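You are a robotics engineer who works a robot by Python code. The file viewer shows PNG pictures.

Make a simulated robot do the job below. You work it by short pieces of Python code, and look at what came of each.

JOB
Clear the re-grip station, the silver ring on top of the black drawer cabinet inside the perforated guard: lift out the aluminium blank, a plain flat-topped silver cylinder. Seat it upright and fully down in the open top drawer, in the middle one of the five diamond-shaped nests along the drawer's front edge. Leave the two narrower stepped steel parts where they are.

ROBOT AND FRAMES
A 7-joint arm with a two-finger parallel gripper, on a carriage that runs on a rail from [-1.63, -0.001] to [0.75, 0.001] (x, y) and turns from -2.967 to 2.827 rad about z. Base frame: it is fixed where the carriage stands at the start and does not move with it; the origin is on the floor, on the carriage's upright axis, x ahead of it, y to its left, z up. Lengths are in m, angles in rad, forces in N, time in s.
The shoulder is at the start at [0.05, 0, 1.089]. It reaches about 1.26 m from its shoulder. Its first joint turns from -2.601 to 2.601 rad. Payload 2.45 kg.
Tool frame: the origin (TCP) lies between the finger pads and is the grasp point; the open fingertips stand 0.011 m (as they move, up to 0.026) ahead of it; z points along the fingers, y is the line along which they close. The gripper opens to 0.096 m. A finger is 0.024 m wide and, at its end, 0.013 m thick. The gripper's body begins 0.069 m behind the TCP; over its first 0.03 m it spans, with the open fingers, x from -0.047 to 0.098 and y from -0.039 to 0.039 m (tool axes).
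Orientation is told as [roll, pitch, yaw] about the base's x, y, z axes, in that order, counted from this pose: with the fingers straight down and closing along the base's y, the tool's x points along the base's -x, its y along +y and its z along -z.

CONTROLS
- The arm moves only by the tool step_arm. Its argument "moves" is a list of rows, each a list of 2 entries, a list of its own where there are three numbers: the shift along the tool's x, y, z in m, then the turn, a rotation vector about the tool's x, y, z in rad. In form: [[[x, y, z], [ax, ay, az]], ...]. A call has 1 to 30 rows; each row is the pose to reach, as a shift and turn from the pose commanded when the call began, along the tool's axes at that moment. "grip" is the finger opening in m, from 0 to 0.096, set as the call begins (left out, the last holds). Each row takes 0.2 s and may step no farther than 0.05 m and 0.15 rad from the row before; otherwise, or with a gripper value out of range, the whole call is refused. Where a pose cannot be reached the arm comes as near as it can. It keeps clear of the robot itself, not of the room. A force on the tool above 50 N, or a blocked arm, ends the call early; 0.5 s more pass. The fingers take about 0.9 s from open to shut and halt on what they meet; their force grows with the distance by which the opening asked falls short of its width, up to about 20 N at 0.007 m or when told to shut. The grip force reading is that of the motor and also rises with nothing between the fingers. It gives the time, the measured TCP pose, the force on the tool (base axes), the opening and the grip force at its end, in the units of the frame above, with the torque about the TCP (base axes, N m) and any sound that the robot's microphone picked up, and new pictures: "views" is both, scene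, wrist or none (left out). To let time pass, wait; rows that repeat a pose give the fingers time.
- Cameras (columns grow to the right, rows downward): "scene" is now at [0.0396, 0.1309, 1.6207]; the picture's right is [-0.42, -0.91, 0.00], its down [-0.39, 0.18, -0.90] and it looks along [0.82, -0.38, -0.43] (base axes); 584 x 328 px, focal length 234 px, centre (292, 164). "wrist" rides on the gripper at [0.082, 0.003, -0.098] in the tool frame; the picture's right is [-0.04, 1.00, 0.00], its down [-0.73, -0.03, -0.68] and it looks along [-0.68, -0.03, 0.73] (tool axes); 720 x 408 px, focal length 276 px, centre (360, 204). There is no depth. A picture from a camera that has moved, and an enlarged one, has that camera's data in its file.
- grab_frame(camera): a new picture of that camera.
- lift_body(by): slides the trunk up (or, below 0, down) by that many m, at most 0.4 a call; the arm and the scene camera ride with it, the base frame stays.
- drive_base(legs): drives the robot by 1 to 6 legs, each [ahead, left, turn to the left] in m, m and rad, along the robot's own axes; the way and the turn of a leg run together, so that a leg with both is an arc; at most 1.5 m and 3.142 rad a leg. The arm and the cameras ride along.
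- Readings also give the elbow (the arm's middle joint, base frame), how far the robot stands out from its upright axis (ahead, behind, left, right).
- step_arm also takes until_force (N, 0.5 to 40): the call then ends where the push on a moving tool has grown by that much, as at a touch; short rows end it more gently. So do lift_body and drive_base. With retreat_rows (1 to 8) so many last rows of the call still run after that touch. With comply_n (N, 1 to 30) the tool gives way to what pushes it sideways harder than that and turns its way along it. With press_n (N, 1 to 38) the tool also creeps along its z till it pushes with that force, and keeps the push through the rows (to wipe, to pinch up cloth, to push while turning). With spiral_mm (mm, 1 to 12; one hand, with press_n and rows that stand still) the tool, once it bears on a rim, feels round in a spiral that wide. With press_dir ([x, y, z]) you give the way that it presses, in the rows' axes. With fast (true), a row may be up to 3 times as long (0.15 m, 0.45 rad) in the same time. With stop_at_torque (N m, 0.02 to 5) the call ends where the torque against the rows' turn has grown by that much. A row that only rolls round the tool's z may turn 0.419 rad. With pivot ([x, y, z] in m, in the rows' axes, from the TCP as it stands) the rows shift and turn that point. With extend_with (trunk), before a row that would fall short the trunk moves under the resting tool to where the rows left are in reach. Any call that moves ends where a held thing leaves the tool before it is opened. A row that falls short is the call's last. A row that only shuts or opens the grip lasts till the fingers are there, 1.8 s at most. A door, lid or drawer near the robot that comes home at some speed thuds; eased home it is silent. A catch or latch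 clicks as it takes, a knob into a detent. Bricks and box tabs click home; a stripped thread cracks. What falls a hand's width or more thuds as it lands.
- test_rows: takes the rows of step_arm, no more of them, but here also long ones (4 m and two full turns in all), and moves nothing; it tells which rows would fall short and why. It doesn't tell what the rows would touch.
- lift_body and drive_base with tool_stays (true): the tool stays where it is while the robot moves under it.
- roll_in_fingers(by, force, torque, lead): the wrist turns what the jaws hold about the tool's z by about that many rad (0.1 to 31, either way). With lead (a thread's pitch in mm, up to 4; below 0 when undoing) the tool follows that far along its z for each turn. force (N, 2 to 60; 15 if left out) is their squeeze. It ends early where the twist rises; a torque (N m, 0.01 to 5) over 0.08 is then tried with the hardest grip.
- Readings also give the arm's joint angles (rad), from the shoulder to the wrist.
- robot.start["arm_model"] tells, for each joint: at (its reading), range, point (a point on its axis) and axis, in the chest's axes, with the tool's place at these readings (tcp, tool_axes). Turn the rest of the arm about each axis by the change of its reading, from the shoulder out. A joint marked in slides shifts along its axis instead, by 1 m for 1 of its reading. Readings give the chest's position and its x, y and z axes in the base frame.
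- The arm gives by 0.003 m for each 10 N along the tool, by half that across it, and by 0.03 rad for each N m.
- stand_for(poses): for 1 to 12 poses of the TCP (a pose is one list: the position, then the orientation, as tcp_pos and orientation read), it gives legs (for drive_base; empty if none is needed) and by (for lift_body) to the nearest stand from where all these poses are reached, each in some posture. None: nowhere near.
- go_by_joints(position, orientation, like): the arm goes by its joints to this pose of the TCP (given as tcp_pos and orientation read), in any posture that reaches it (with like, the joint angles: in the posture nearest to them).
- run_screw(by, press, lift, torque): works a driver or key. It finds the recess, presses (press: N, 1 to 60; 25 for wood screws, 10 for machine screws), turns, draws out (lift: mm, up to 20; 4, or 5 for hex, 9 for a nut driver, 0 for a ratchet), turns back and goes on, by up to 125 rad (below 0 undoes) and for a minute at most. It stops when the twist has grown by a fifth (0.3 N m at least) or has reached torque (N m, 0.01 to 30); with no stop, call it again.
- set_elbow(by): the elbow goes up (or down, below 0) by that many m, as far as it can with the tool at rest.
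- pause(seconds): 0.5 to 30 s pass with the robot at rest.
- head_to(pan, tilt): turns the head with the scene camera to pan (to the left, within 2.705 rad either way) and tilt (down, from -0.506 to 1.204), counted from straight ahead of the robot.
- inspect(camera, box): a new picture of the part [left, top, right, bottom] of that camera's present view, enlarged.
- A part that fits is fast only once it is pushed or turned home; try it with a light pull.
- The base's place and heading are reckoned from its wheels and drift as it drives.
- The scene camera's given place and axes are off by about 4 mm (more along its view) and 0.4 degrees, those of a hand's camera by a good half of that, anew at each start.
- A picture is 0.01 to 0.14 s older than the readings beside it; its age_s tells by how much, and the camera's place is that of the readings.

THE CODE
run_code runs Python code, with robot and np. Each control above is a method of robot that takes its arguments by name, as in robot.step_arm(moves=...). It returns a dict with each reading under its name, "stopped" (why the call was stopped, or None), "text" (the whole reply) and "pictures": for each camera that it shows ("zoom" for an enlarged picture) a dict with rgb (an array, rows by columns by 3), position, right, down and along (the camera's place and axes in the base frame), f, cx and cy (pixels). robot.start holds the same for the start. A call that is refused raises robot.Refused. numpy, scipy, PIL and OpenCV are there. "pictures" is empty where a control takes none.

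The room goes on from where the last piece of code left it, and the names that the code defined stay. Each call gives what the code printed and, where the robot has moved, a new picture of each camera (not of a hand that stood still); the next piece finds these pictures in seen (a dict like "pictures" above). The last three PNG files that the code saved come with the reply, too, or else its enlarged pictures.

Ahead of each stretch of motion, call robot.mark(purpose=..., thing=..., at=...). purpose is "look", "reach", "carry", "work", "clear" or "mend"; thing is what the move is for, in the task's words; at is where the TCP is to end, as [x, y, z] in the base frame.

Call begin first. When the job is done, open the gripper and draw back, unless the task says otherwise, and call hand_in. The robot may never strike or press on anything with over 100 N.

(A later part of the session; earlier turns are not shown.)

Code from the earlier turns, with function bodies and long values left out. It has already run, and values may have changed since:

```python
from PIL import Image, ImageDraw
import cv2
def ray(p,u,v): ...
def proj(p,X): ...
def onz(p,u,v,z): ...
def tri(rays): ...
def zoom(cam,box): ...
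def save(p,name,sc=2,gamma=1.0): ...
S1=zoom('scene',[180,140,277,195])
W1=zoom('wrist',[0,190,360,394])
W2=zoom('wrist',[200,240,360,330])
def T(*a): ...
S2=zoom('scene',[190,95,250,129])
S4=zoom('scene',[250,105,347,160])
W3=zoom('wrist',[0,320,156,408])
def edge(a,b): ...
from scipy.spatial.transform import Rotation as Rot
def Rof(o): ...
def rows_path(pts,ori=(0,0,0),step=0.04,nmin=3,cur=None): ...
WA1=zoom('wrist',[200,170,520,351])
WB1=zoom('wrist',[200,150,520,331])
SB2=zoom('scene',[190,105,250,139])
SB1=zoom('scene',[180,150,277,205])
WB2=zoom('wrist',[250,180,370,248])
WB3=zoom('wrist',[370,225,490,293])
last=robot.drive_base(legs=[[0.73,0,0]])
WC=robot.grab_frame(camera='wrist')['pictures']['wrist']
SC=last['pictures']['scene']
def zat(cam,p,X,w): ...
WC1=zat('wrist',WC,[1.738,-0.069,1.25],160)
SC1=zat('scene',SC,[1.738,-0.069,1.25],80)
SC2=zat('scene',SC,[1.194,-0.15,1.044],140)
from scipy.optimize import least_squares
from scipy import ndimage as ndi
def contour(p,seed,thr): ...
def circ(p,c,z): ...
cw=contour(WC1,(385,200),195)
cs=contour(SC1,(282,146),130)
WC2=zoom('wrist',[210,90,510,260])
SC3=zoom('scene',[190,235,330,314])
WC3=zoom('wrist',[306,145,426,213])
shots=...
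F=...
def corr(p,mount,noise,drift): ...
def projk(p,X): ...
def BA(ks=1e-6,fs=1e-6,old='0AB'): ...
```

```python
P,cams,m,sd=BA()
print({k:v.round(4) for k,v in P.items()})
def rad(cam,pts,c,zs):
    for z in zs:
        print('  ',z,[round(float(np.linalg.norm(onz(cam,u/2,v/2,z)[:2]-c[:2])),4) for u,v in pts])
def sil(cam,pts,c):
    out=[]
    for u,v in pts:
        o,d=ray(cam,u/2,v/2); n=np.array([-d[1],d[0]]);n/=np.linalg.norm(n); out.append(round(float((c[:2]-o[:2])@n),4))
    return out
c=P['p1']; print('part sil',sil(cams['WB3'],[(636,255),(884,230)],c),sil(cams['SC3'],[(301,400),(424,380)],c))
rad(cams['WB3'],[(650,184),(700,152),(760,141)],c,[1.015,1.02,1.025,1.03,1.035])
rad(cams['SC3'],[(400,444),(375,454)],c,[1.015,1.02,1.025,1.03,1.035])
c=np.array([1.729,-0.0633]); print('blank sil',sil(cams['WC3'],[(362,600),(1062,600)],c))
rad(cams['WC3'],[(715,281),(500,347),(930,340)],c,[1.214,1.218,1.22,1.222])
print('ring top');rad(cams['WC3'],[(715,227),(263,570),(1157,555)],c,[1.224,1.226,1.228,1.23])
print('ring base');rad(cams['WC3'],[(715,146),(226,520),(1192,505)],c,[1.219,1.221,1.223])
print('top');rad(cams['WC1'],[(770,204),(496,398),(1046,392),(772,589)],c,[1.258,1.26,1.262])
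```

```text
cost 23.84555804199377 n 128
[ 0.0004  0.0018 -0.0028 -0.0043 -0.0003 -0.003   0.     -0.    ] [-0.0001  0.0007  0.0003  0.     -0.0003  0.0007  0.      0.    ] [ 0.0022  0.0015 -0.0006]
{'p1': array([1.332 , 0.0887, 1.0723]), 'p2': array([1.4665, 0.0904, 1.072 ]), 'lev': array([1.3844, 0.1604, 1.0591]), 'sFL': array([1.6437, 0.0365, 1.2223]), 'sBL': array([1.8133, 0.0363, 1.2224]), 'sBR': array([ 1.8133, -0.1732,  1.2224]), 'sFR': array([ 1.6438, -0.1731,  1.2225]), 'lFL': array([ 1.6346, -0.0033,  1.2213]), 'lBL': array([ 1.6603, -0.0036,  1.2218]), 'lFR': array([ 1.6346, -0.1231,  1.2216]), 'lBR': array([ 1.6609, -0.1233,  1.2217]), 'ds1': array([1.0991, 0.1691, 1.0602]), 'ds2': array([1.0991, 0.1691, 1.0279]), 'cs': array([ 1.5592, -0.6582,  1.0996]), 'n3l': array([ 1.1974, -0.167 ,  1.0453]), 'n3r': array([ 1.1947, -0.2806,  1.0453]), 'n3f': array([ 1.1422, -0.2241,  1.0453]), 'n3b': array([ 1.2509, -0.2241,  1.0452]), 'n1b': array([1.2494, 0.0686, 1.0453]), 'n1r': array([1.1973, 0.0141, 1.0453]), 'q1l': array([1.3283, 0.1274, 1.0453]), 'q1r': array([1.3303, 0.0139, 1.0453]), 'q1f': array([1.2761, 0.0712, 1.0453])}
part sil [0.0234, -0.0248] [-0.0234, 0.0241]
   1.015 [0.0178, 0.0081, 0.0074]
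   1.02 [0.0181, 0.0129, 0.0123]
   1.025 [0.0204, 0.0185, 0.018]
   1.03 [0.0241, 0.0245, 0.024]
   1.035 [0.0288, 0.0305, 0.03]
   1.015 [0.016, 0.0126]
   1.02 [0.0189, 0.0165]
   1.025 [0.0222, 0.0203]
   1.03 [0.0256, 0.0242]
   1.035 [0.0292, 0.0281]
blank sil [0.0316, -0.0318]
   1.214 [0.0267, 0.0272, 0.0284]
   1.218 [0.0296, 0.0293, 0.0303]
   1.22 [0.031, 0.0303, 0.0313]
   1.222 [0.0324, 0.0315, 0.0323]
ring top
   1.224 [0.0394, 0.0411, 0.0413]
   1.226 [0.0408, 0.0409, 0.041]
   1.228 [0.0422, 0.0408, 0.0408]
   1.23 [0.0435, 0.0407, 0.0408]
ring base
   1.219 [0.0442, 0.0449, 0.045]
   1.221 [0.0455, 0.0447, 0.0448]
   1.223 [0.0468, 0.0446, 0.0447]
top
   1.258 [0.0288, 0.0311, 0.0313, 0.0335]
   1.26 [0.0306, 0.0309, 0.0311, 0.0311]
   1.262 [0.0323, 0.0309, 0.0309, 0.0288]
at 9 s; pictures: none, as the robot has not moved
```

```python
G=np.array([1.729,-0.0633,1.2605])
rows,W=rows_path([[G[0],G[1],1.335],[G[0],G[1],1.32],G],step=0.022)
print(W.round(3)); t=robot.test_rows(moves=rows)['text'];print(t)
if t.startswith('every'):
    robot.mark(purpose='reach',thing='aluminium blank',at=G.tolist())
    last=robot.step_arm(moves=rows,views='both'); print(last['text'])
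    WD=last['pictures']['wrist']; SD=last['pictures']['scene']
    WD1=zoom('wrist',[200,110,530,297]); save(WD1,'a.png')
    SD1=zat('scene',SD,G,70); save(SD1,'b.png')
```

```text
[[ 1.618 -0.064  1.359]
 [ 1.631 -0.064  1.356]
 [ 1.65  -0.064  1.351]
 [ 1.669 -0.064  1.346]
 [ 1.687 -0.063  1.339]
 [ 1.705 -0.063  1.331]
 [ 1.719 -0.063  1.318]
 [ 1.727 -0.063  1.3  ]
 [ 1.729 -0.063  1.28 ]
 [ 1.729 -0.063  1.267]
 [ 1.729 -0.063  1.26 ]]
every row is in reach
time: 11.6
tcp_pos: [1.7295, -0.0651, 1.2608]
orientation: [0.001, 0.0, -0.004]
ft_force: [-0.2, -0.4, -0.4]
wrist_torque: [-0.04, 0.0, 0.0]
width: 0.0958
grasp_force: 0.1
joint angles: [0.075, 1.857, 0.265, 0.265, 0.0, -1.857, -0.066]
elbow: [1.6306, -0.0625, 1.4489]
joints allow a turn about the tool's z of: [2.967, -2.793]
trunk travel left (down, up): [-0.702, 0.008]
robot x, y, heading: [0.7305, 0.0028, 0.006]
stands out: [1.045, 2.572, 0.289, 0.219]
chest position: [0.7316, 0.0011, 1.1972]
chest axes: [[1.0, 0.005, -0.0001], [-0.005, 1.0, 0.0], [0.0001, 0.0, 1.0]]
head pan, tilt: [-0.433, 0.442]
at 12 s; pictures: scene, wrist, a.png, b.png
```

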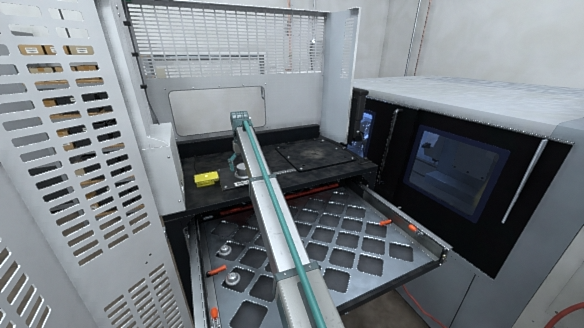

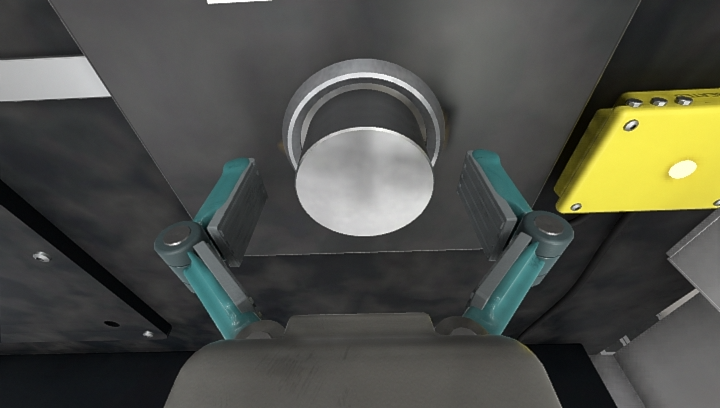

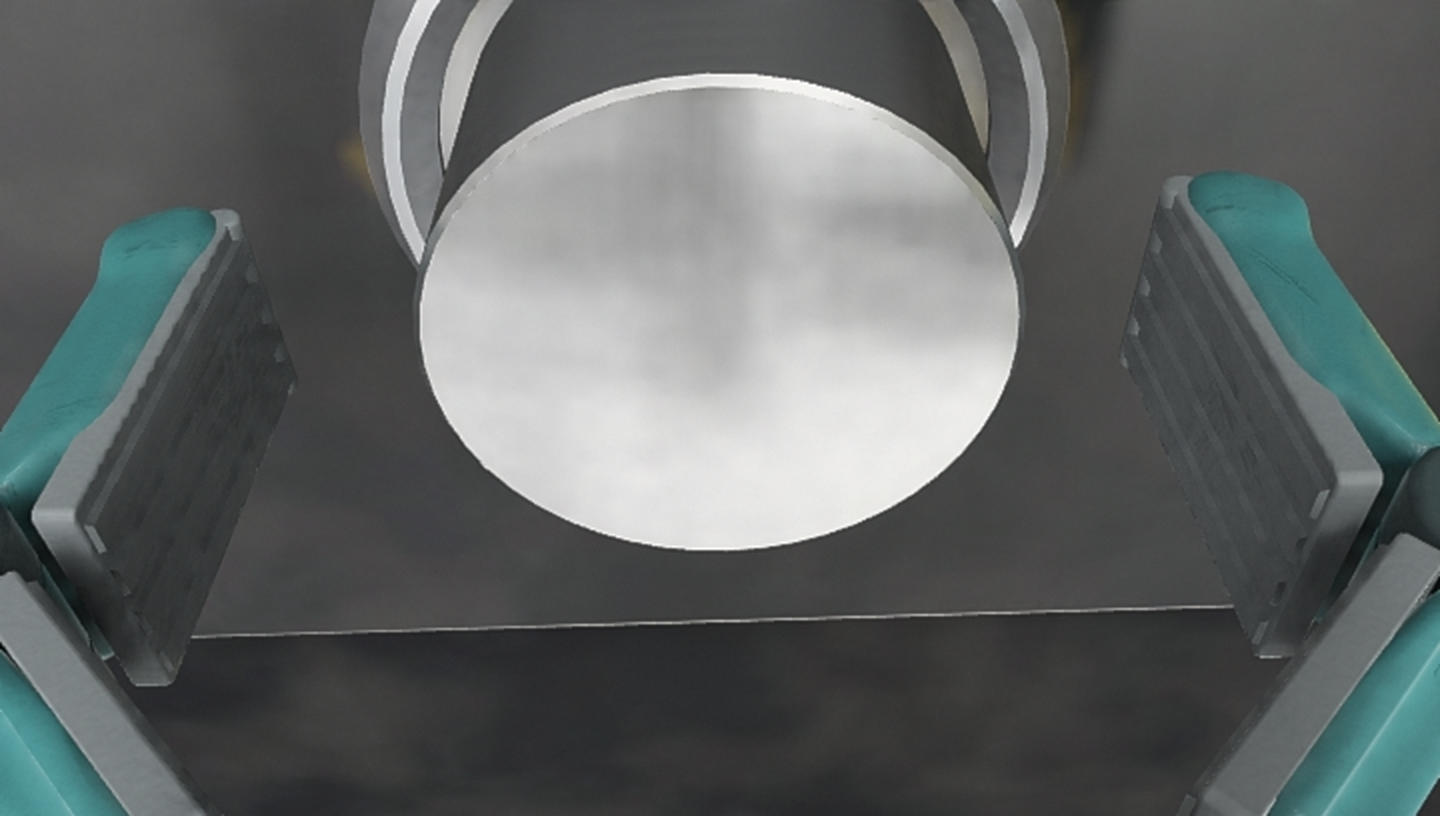

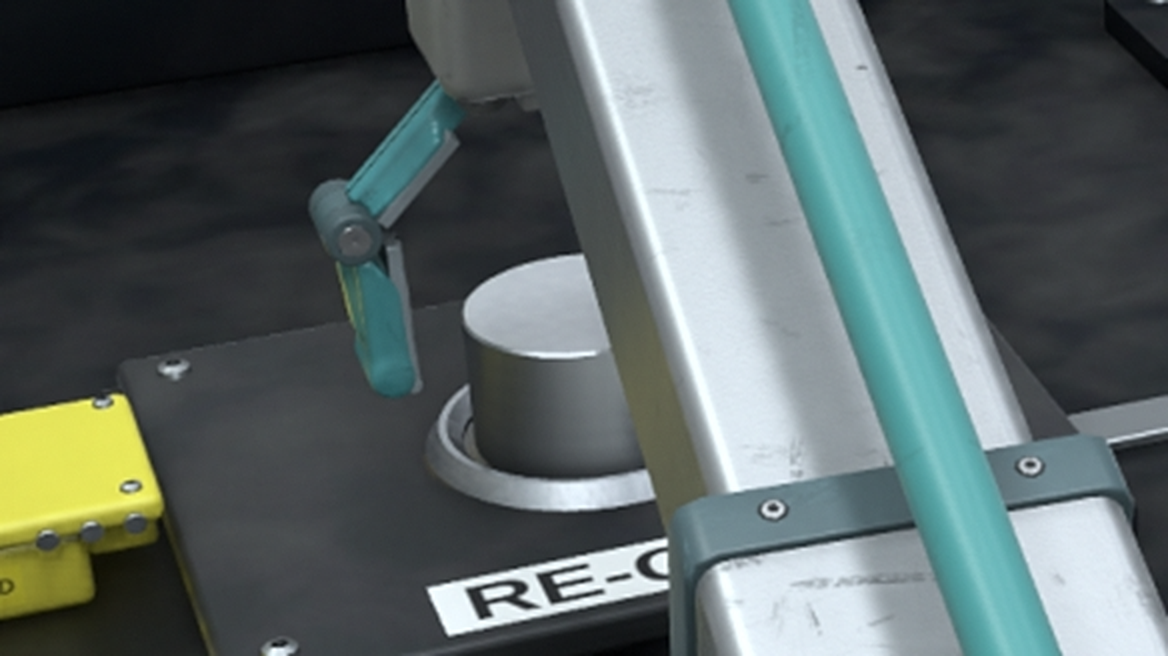

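```python
def cw_(p): return corr(p,m['w'],np.zeros(6),None)
def cs_(p): return corr(p,m['s'],np.zeros(6),None)
pts=np.array([(720,87),(419,320),(1019,312),(722,551),(484,466)])/2
for z in (1.256,1.258,1.26,1.262,1.264): print(z,circ(cw_(WD1),pts,z))
z=last['tcp_pos'][2]-0.011
print([onz(cw_(WD1),u/2,v/2,z).round(4) for u,v in [(238,213),(297,385),(1164,181),(1120,358)]])
```

```text
1.256 (array([ 1.7351, -0.0623,  0.0329]), np.float64(2e-05))
1.258 (array([ 1.7334, -0.0623,  0.0323]), np.float64(2e-05))
1.26 (array([ 1.7317, -0.0622,  0.0316]), np.float64(2e-05))
1.262 (array([ 1.73  , -0.0622,  0.031 ]), np.float64(1e-05))
1.264 (array([ 1.7283, -0.0622,  0.0303]), np.float64(1e-05))
[array([ 1.7179, -0.1128,  1.2498]), array([ 1.7424, -0.1131,  1.2498]), array([ 1.7183, -0.0151,  1.2498]), array([ 1.7425, -0.015 ,  1.2498])]
at 12 s; pictures: none, as the robot has not moved
```

```python
robot.mark(purpose='reach',thing='aluminium blank',at=[1.7295,-0.0633,1.2615])
last=robot.step_arm(moves=[[[0,0.0018,-0.0008],[0,0,0]]]*3,grip=0.0,views='both'); print(last['text'])
WE1=zoom('wrist',[200,50,530,237]); save(WE1,'a.png',gamma=0.8)
SE1=zat('scene',last['pictures']['scene'],G,70); save(SE1,'b.png')
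```

```text
time: 12.8
tcp_pos: [1.7291, -0.0631, 1.2603]
orientation: [0.003, 0.0, -0.004]
ft_force: [-0.7, -0.2, 0.0]
mean force: [-0.03, 0.2, 0.37]
wrist_torque: [-0.03, 0.0, 0.0]
width: 0.0632
grasp_force: 20.1
joint angles: [0.073, 1.857, 0.265, 0.265, 0.002, -1.857, -0.065]
elbow: [1.6335, -0.0603, 1.4502]
joints allow a turn about the tool's z of: [2.967, -2.793]
trunk travel left (down, up): [-0.702, 0.008]
robot x, y, heading: [0.7305, 0.0028, 0.006]
stands out: [1.045, 2.572, 0.289, 0.218]
chest position: [0.7315, 0.0012, 1.1972]
chest axes: [[1.0, 0.005, 0.0], [-0.005, 1.0, 0.0], [0.0, 0.0, 1.0]]
head pan, tilt: [-0.433, 0.442]
at 13 s; pictures: scene, wrist, a.png, b.png
```

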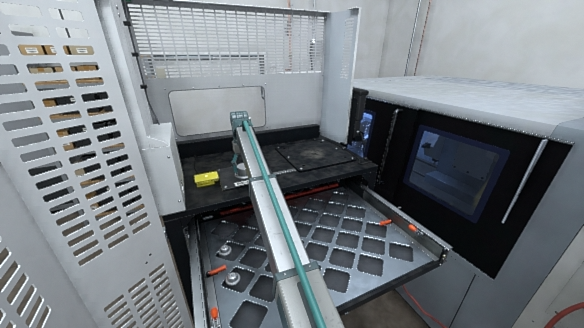

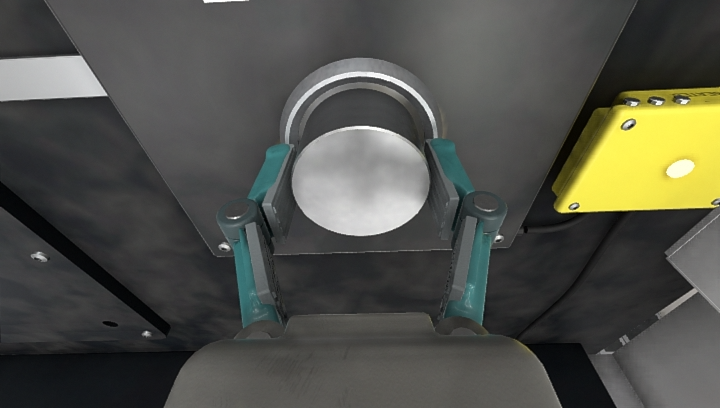

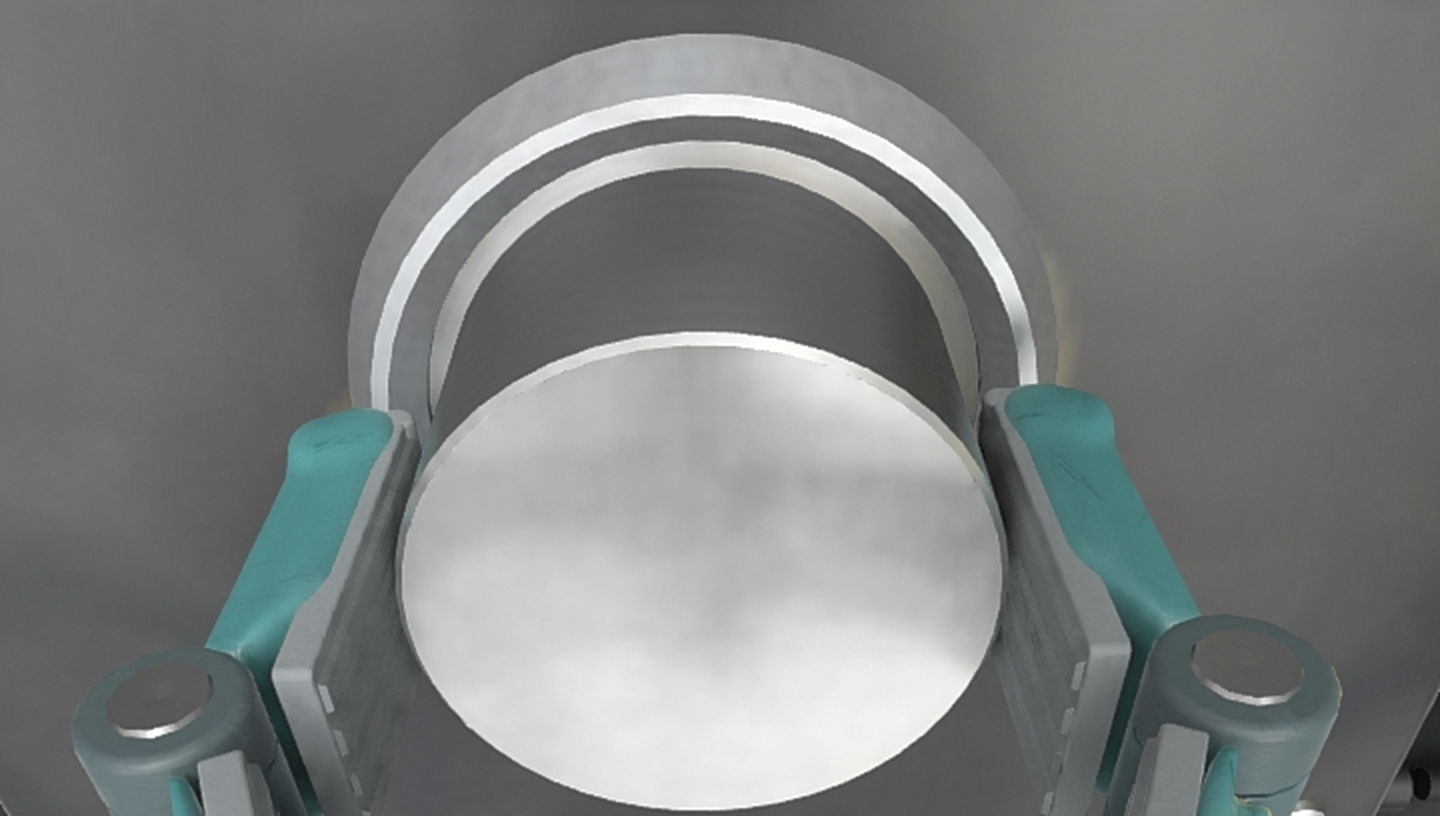

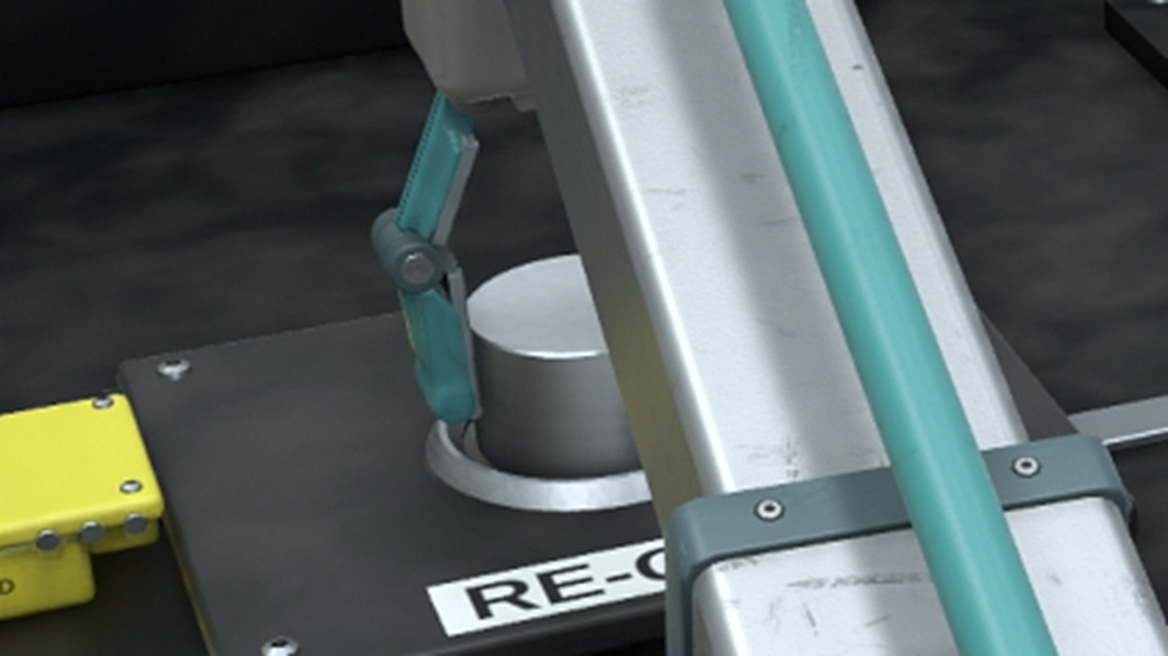

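```python
for u,v in [(410,412),(985,392)]:
    o,d=ray(cw_(WE1),u/2,v/2); print('tip',(o+d*(1.7177-o[0])/d[0]).round(4))
pts=np.array([(700,346),(402,578),(1002,570),(705,810),(466,724)])/2
print(circ(cw_(WE1),pts,1.2615))
rad(cw_(WE1),[(703,167)],np.array([1.73,-0.0622]),[1.218,1.22,1.222,1.224])
N=np.array([1.1963,-0.224,1.108])
x0,y0,z0=last['tcp_pos']
rows,W=rows_path([[x0,y0,1.32],[x0,y0,1.35],[1.6,-0.10,1.34],[1.45,-0.15,1.35],[1.22,-0.224,1.21],N],step=0.032)
h=np.hypot(W[:,0]-0.7815,W[:,1])
print(np.c_[W,1.197+0.466*h-0.2166].round(3)); print(len(rows),robot.test_rows(moves=rows)['text'])
```

```text
tip [ 1.7177 -0.0966  1.2367]
tip [ 1.7177 -0.0313  1.2375]
(array([ 1.7289, -0.0638,  0.031 ]), np.float64(9e-05))
   1.218 [0.0314]
   1.22 [0.0322]
   1.222 [0.0329]
   1.224 [0.0336]
[[ 1.729 -0.063  1.271  1.423]
 [ 1.727 -0.064  1.291  1.422]
 [ 1.711 -0.068  1.316  1.415]
 [ 1.684 -0.077  1.327  1.402]
 [ 1.654 -0.086  1.331  1.389]
 [ 1.625 -0.095  1.331  1.376]
 [ 1.596 -0.104  1.329  1.363]
 [ 1.567 -0.113  1.326  1.35 ]
 [ 1.538 -0.122  1.321  1.337]
 [ 1.509 -0.131  1.314  1.325]
 [ 1.481 -0.14   1.307  1.313]
 [ 1.453 -0.149  1.298  1.301]
 [ 1.425 -0.157  1.288  1.289]
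 [ 1.398 -0.166  1.277  1.278]
 [ 1.371 -0.174  1.264  1.267]
 [ 1.344 -0.182  1.251  1.256]
 [ 1.319 -0.19   1.236  1.246]
 [ 1.294 -0.198  1.22   1.236]
 [ 1.27  -0.205  1.202  1.227]
 [ 1.247 -0.212  1.182  1.219]
 [ 1.226 -0.217  1.161  1.211]
 [ 1.208 -0.222  1.136  1.205]
 [ 1.199 -0.224  1.118  1.201]
 [ 1.196 -0.224  1.108  1.2  ]]
24 every row is in reach
at 13 s; pictures: scene, wrist
```

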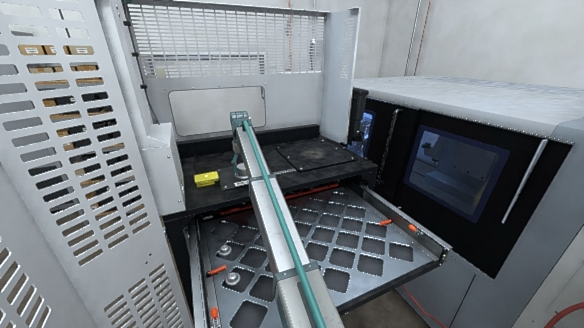

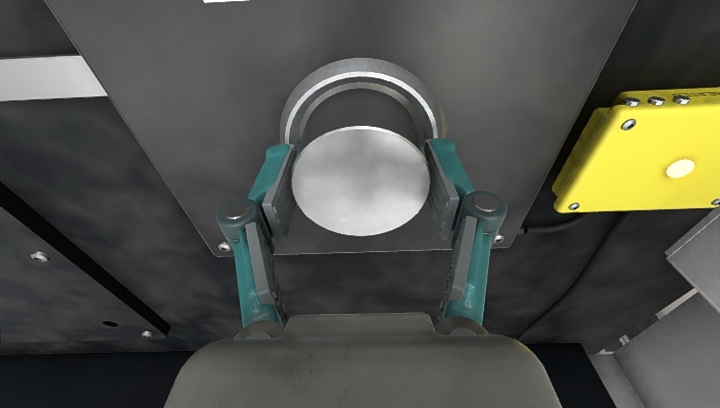

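```python
rows,W=rows_path([[x0,y0,1.32],[x0,y0,1.345],[1.6,-0.10,1.33],[1.45,-0.15,1.335],[1.22,-0.224,1.195],N],step=0.032)
h=np.hypot(W[:,0]-0.7815,W[:,1])
t=robot.test_rows(moves=rows)['text']; print(t,(1.197+0.466*h-0.2166-W[:,2]).min(),W[(W[:,0]>1.5)&(W[:,0]<1.72),2].min())
if t.startswith('every'):
    robot.mark(purpose='carry',thing='aluminium blank to the middle front nest',at=[1.1963,-0.224,1.07])
    last=robot.step_arm(moves=rows,views='both'); print(last['text'])
    WF=last['pictures']['wrist']; SF=last['pictures']['scene']
    WF1=zoom('wrist',[180,0,540,204]); save(WF1,'a.png',gamma=0.8)
    SF1=zat('scene',SF,[1.196,-0.224,1.07],90); save(SF1,'b.png')
```

```text
every row is in reach 0.012431942286366793 1.3084541125494096
time: 14.4
tcp_pos: [1.6337, -0.0927, 1.3237]
orientation: [-0.005, -0.004, -0.005]
ft_force: [-0.2, 0.9, -0.1]
wrist_torque: [0.0, 0.0, 0.01]
width: 0.01
grasp_force: 2.7
joint angles: [0.113, 1.951, 0.23, 0.23, -0.005, -1.948, -0.108]
elbow: [1.5396, -0.0831, 1.5048]
joints allow a turn about the tool's z of: [2.967, -2.793]
trunk travel left (down, up): [-0.702, 0.008]
robot x, y, heading: [0.7305, 0.0028, 0.006]
stands out: [0.948, 2.572, 0.289, 0.219]
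chest position: [0.7316, 0.0012, 1.1972]
chest axes: [[1.0, 0.0051, -0.0001], [-0.0051, 1.0, -0.0001], [0.0001, 0.0001, 1.0]]
head pan, tilt: [-0.433, 0.442]
stopped in row 6: the held thing left the tool; the commanded pose is now the measured one
at 15 s; pictures: scene, wrist, a.png, b.png
```

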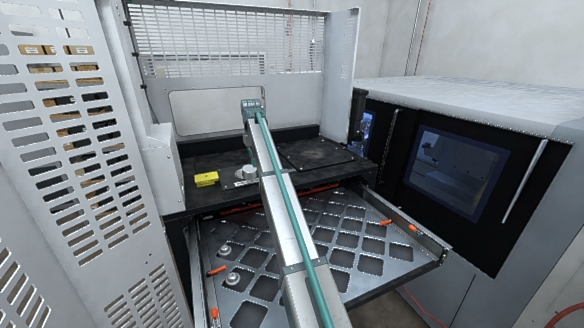

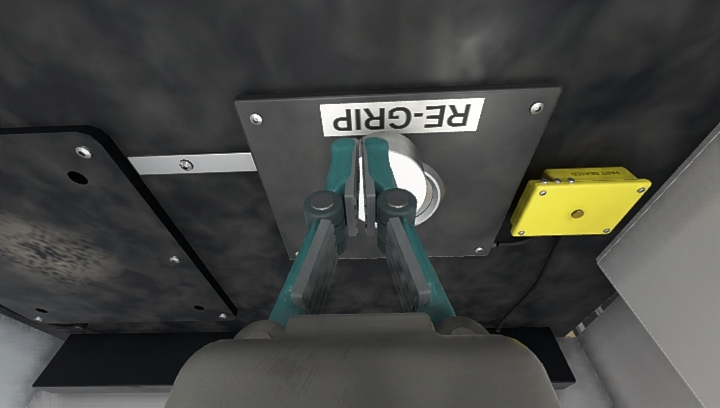

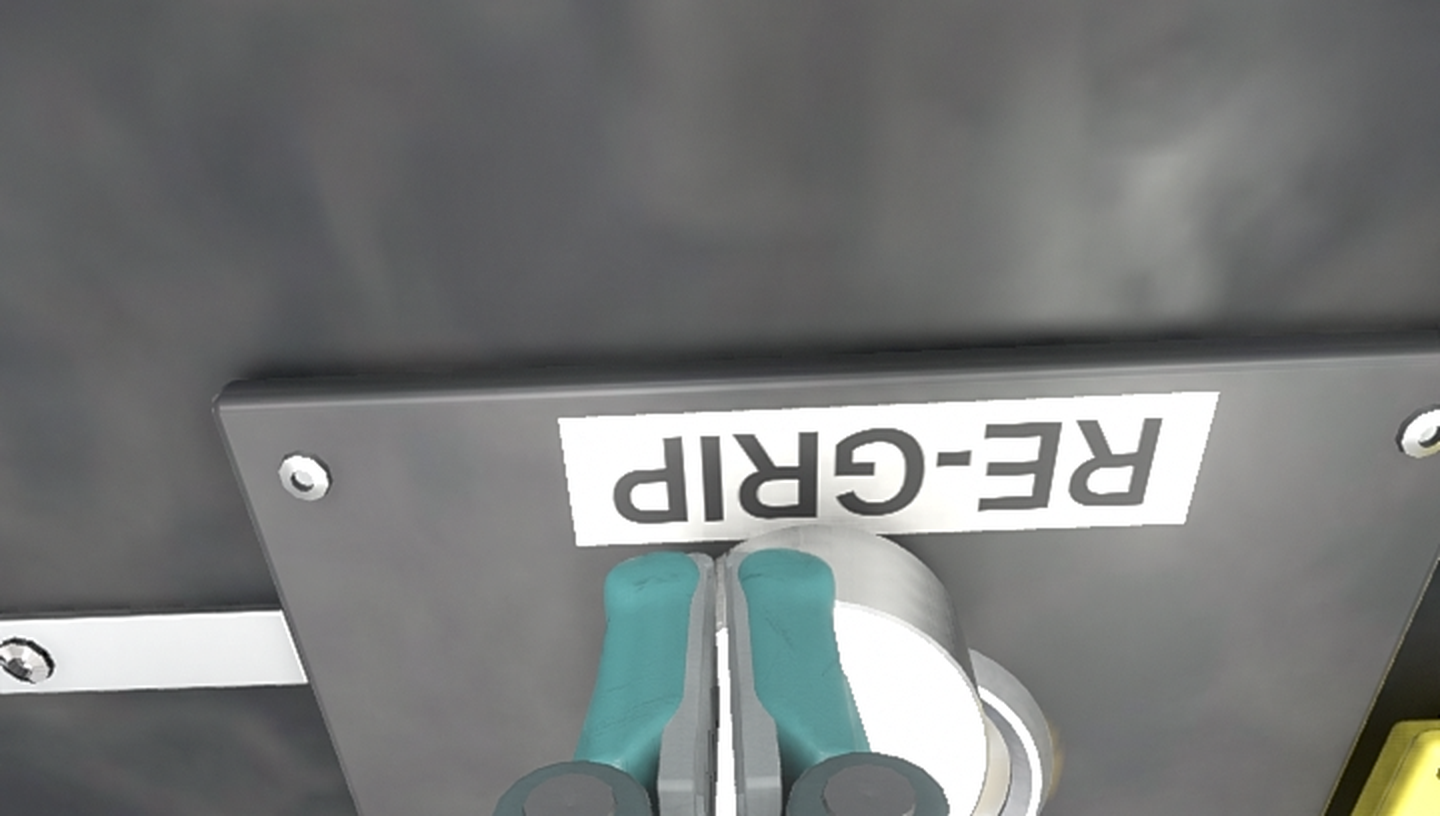

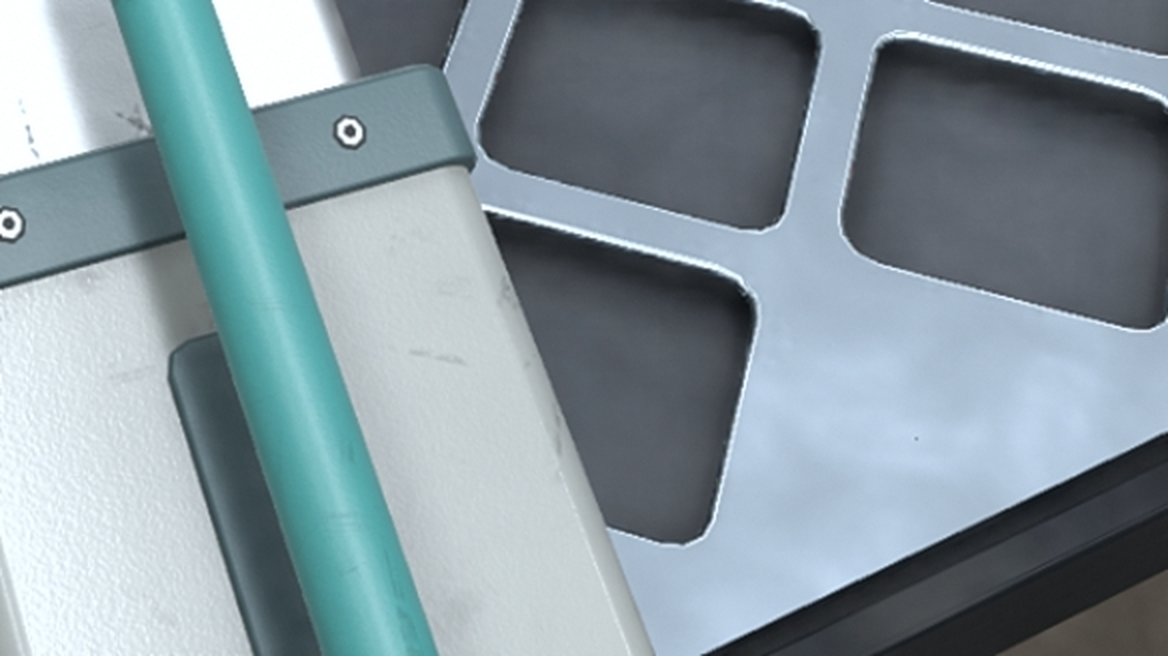

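```python
SF=robot.grab_frame(camera='scene')['pictures']['scene']
SF2=zat('scene',SF,[1.70,-0.07,1.25],60); save(SF2,'a.png')
r=robot.inspect(camera='wrist',box=[300,120,500,233]); WF2=r['pictures']['zoom']; save(WF2,'b.png',gamma=1.3)
print(r['text'])
```

```text
3.60 times; it has an f, cx and cy of its own
at 15 s; pictures: a.png, b.png
```

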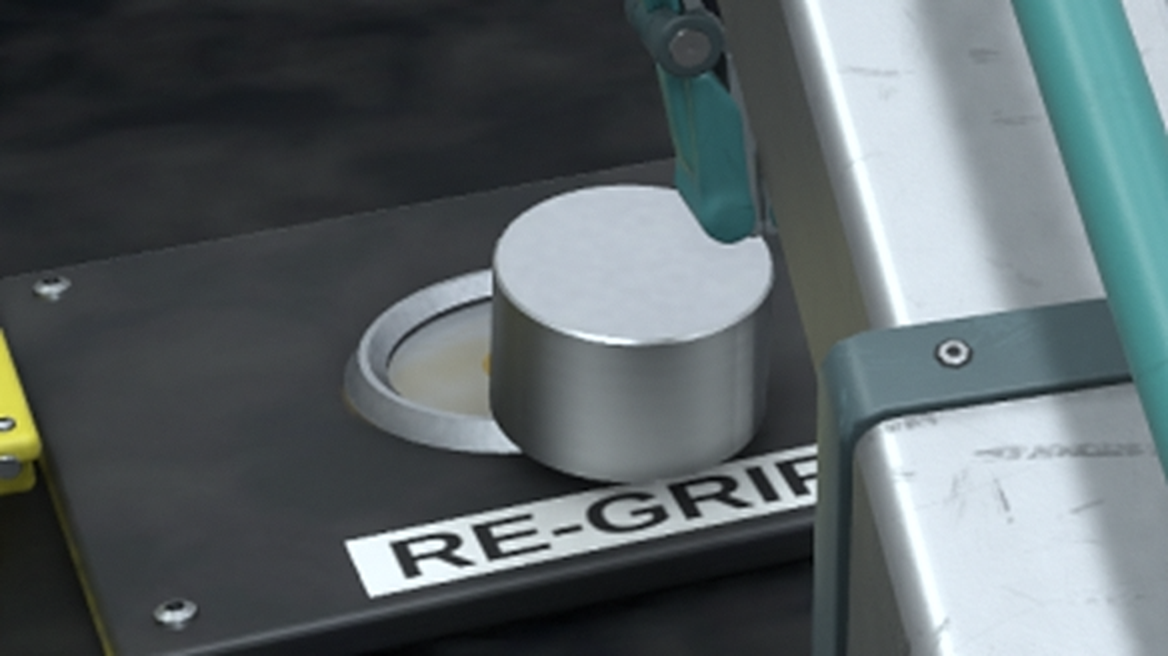

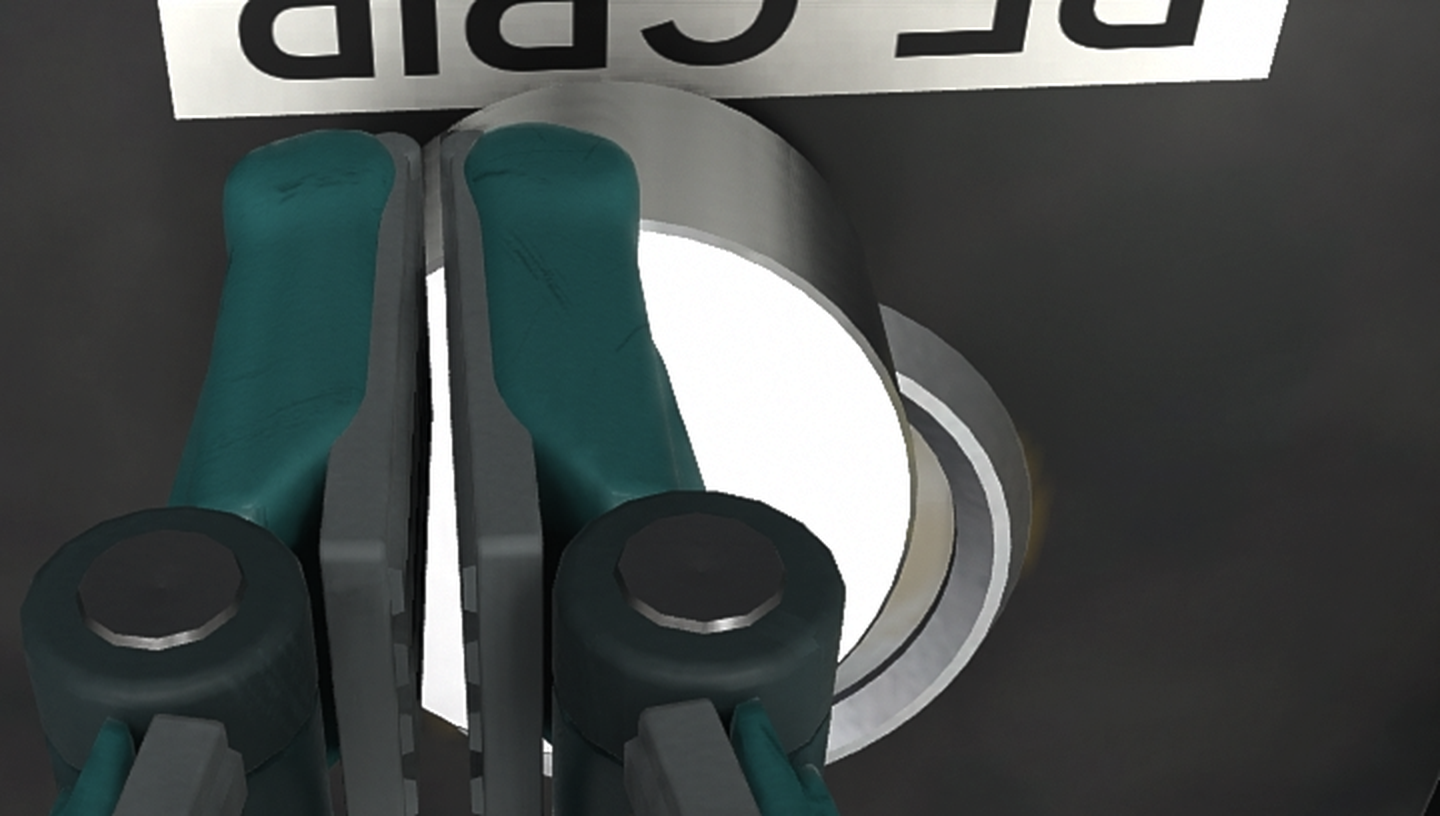

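```python
def fit_top(obs,x0,R=0.031):
    def res(q):
        n=np.array([q[3],q[4],1.]);n/=np.linalg.norm(n);r=[]
        for cam,pts,w in obs:
            for u,v in pts:
                o,d=ray(cam,u/2,v/2);X=o+d*((q[:3]-o)@n)/(d@n)
                r.append(w*(np.linalg.norm(X-q[:3])-R))
        return np.array(r)
    s=least_squares(res,x0,x_scale=[.001,.001,.001,.02,.02]); return s.x,s.fun
wp=[(642,232),(700,244),(780,277),(850,334),(895,410),(910,490),(897,570),(868,625),(842,658),(427,274),(443,266),(423,707),(466,728)]
sp=[(497,265),(520,218),(570,194),(625,185),(670,188),(771,265),(740,316),(690,336),(640,342),(580,334),(520,304)]
q,r=fit_top([(cw_(WF2),wp,1),(cs_(SF2),sp,0.3)],[1.69,-0.075,1.265,-0.1,0]); print(q.round(4),r.round(4))
q2,r=fit_top([(cw_(WF2),wp,1)],q); print(q2.round(4),r.round(4))
print(proj(cs_(SF2),P['sFL'])*2,proj(cs_(SF2),P['lBL'])*2,proj(cw_(WF2),P['lBL'])*2,proj(cw_(WF2),P['lBR'])*2)
def cyl(q,H=0.04,R=0.03175):
    n=np.array([q[3],q[4],1.]);n/=np.linalg.norm(n);a=np.cross([0,1,0],n);a/=np.linalg.norm(a);b=np.cross(n,a)
    t=np.linspace(0,2*np.pi,73)[:,None]; c=np.cos(t)*a+np.sin(t)*b
    return [q[:3]+0.031*c,q[:3]-H*n+R*c]
def overlay(cam,curves,name,gamma=1):
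    a=(255*(cam['rgb']/255.)**gamma).astype(np.uint8)
    im=Image.fromarray(a);im=im.resize((im.width*2,im.height*2),Image.LANCZOS);d=ImageDraw.Draw(im)
    for c in curves:
        for u,v in proj(cam,c)*2: d.ellipse([u-1.5,v-1.5,u+1.5,v+1.5],fill=(255,0,0))
    im.save(name)
overlay(cw_(WF2),cyl(q),'a.png');overlay(cs_(SF2),cyl(q),'b.png')
```

```text
[ 1.6843 -0.0779  1.2656 -0.1922 -0.0752] [-0.0002 -0.0003 -0.      0.0002  0.0002  0.0002  0.0003  0.0001  0.0001
  0.0002  0.0001  0.0004  0.0002 -0.0003 -0.0006 -0.0006 -0.0003 -0.
  0.0003  0.0002  0.0001  0.0001 -0.     -0.0002]
[ 1.6817 -0.0784  1.2689 -0.1446 -0.0673] [-0.     -0.0001  0.0001  0.0001 -0.     -0.0001  0.     -0.      0.0001
  0.     -0.      0.     -0.    ]
[176.16150986 613.11942588] [345.92615172 541.44374048] [1260.37134464   66.66245742] [172.62126296 110.98489164]
at 15 s; pictures: a.png, b.png
```

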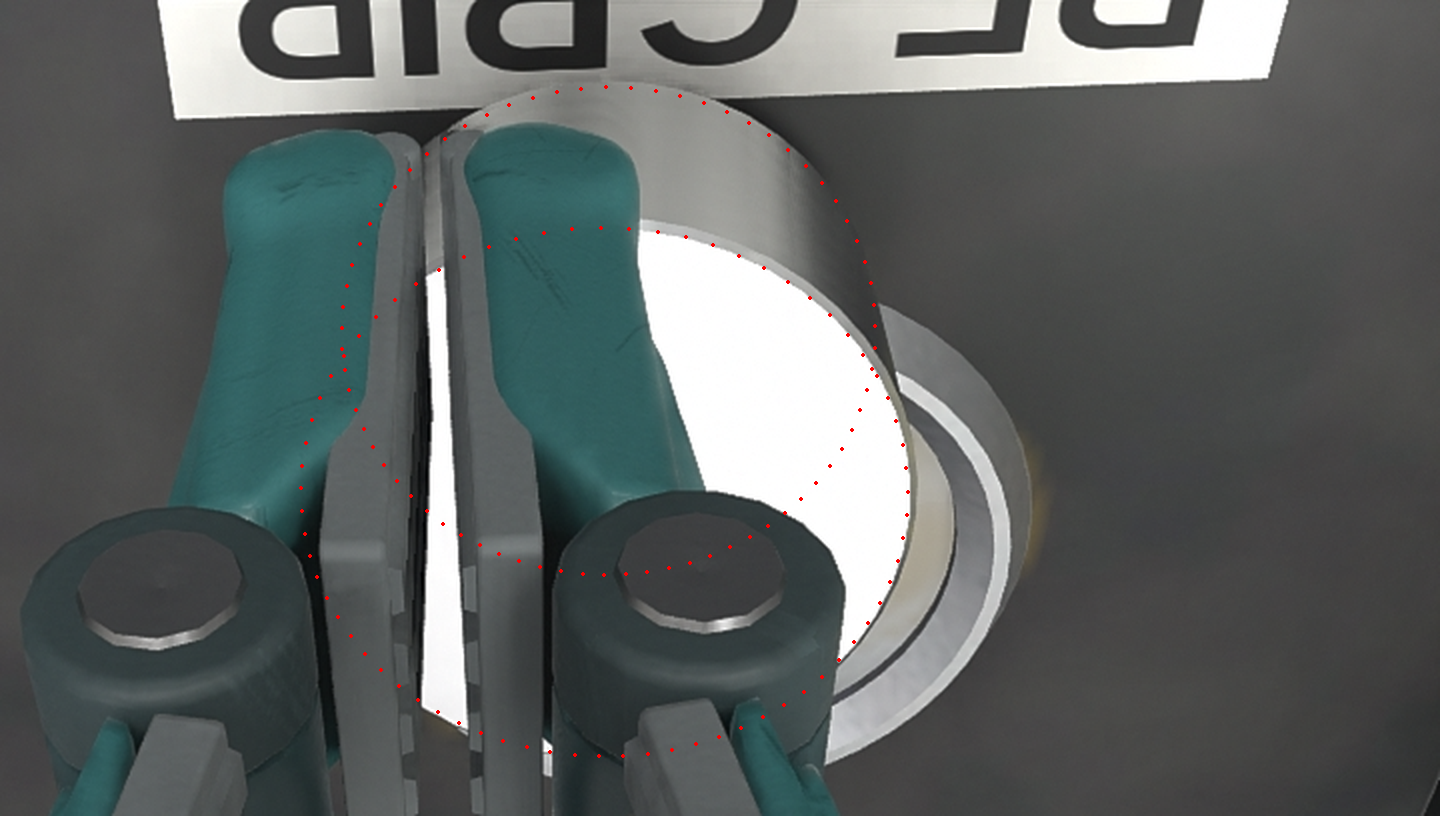

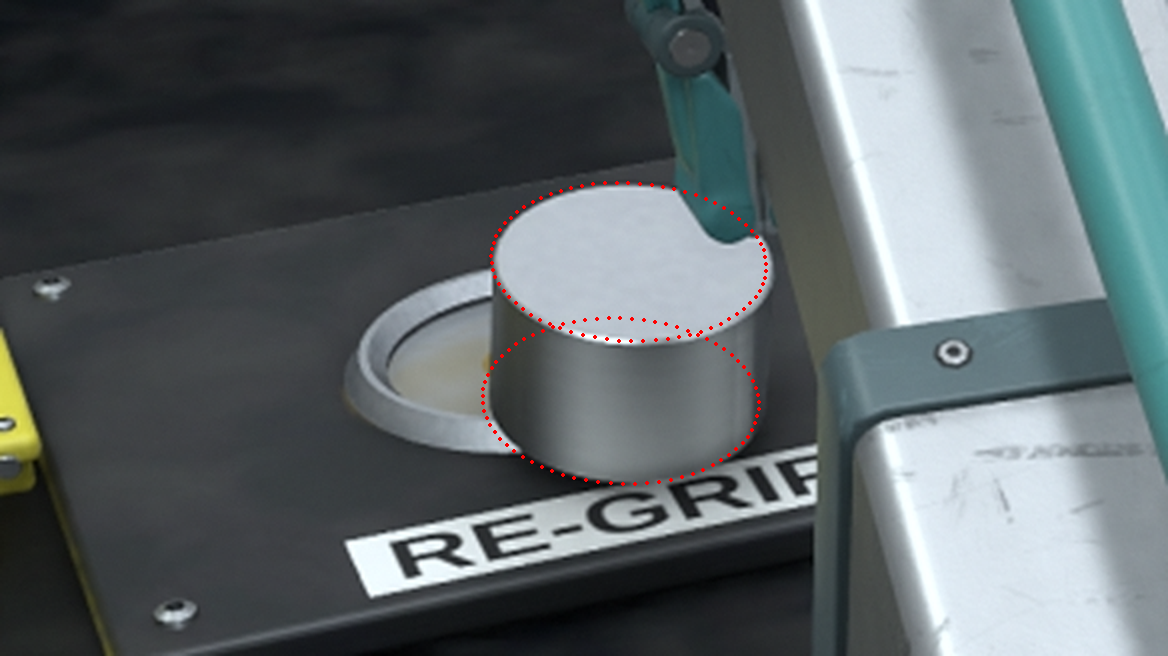

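```python
n=np.array([-0.18,-0.07,1.]);n/=np.linalg.norm(n)
def ori_of(n): return [float(np.arcsin(-n[1])),float(np.arctan2(n[0],n[2])),0.0]
print(Rof(ori_of(n))[:,2],-n)
top=q[:3]
rows,W=rows_path([top+0.055*n,top+0.038*n],ori=ori_of(n),step=0.02,nmin=6)
t=robot.test_rows(moves=rows)['text']; print(t)
if t.startswith('every'):
    robot.mark(purpose='mend',thing='aluminium blank',at=(top-0.006*n).tolist())
    last=robot.step_arm(moves=rows,grip=0.096,views='both'); print(last['text'])
    WG=last['pictures']['wrist']; SG=last['pictures']['scene']
    WG1=zat('wrist',WG,top-0.012*n,280); overlay(cw_(WG1),[],'a.png')
    SG1=zat('scene',SG,top,70); save(SG1,'b.png')
```

```text
[ 0.17673409  0.06872992 -0.98185603] [ 0.17673409  0.06872992 -0.98185603]
every row is in reach
time: 16.2
tcp_pos: [1.678, -0.0794, 1.3028]
orientation: [0.067, -0.173, -0.001]
ft_force: [0.4, -0.1, 1.4]
wrist_torque: [0.04, 0.0, 0.01]
width: 0.0957
grasp_force: 0.1
joint angles: [0.115, 1.923, 0.23, 0.23, 0.086, -1.758, -0.093]
elbow: [1.5473, -0.0829, 1.4777]
joints allow a turn about the tool's z of: [2.967, -2.793]
trunk travel left (down, up): [-0.702, 0.008]
robot x, y, heading: [0.7305, 0.0028, 0.006]
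stands out: [0.978, 2.572, 0.289, 0.219]
chest position: [0.7315, 0.0011, 1.1972]
chest axes: [[1.0, 0.005, -0.0001], [-0.005, 1.0, 0.0], [0.0001, 0.0, 1.0]]
head pan, tilt: [-0.433, 0.442]
at 16 s; pictures: scene, wrist, a.png, b.png
```

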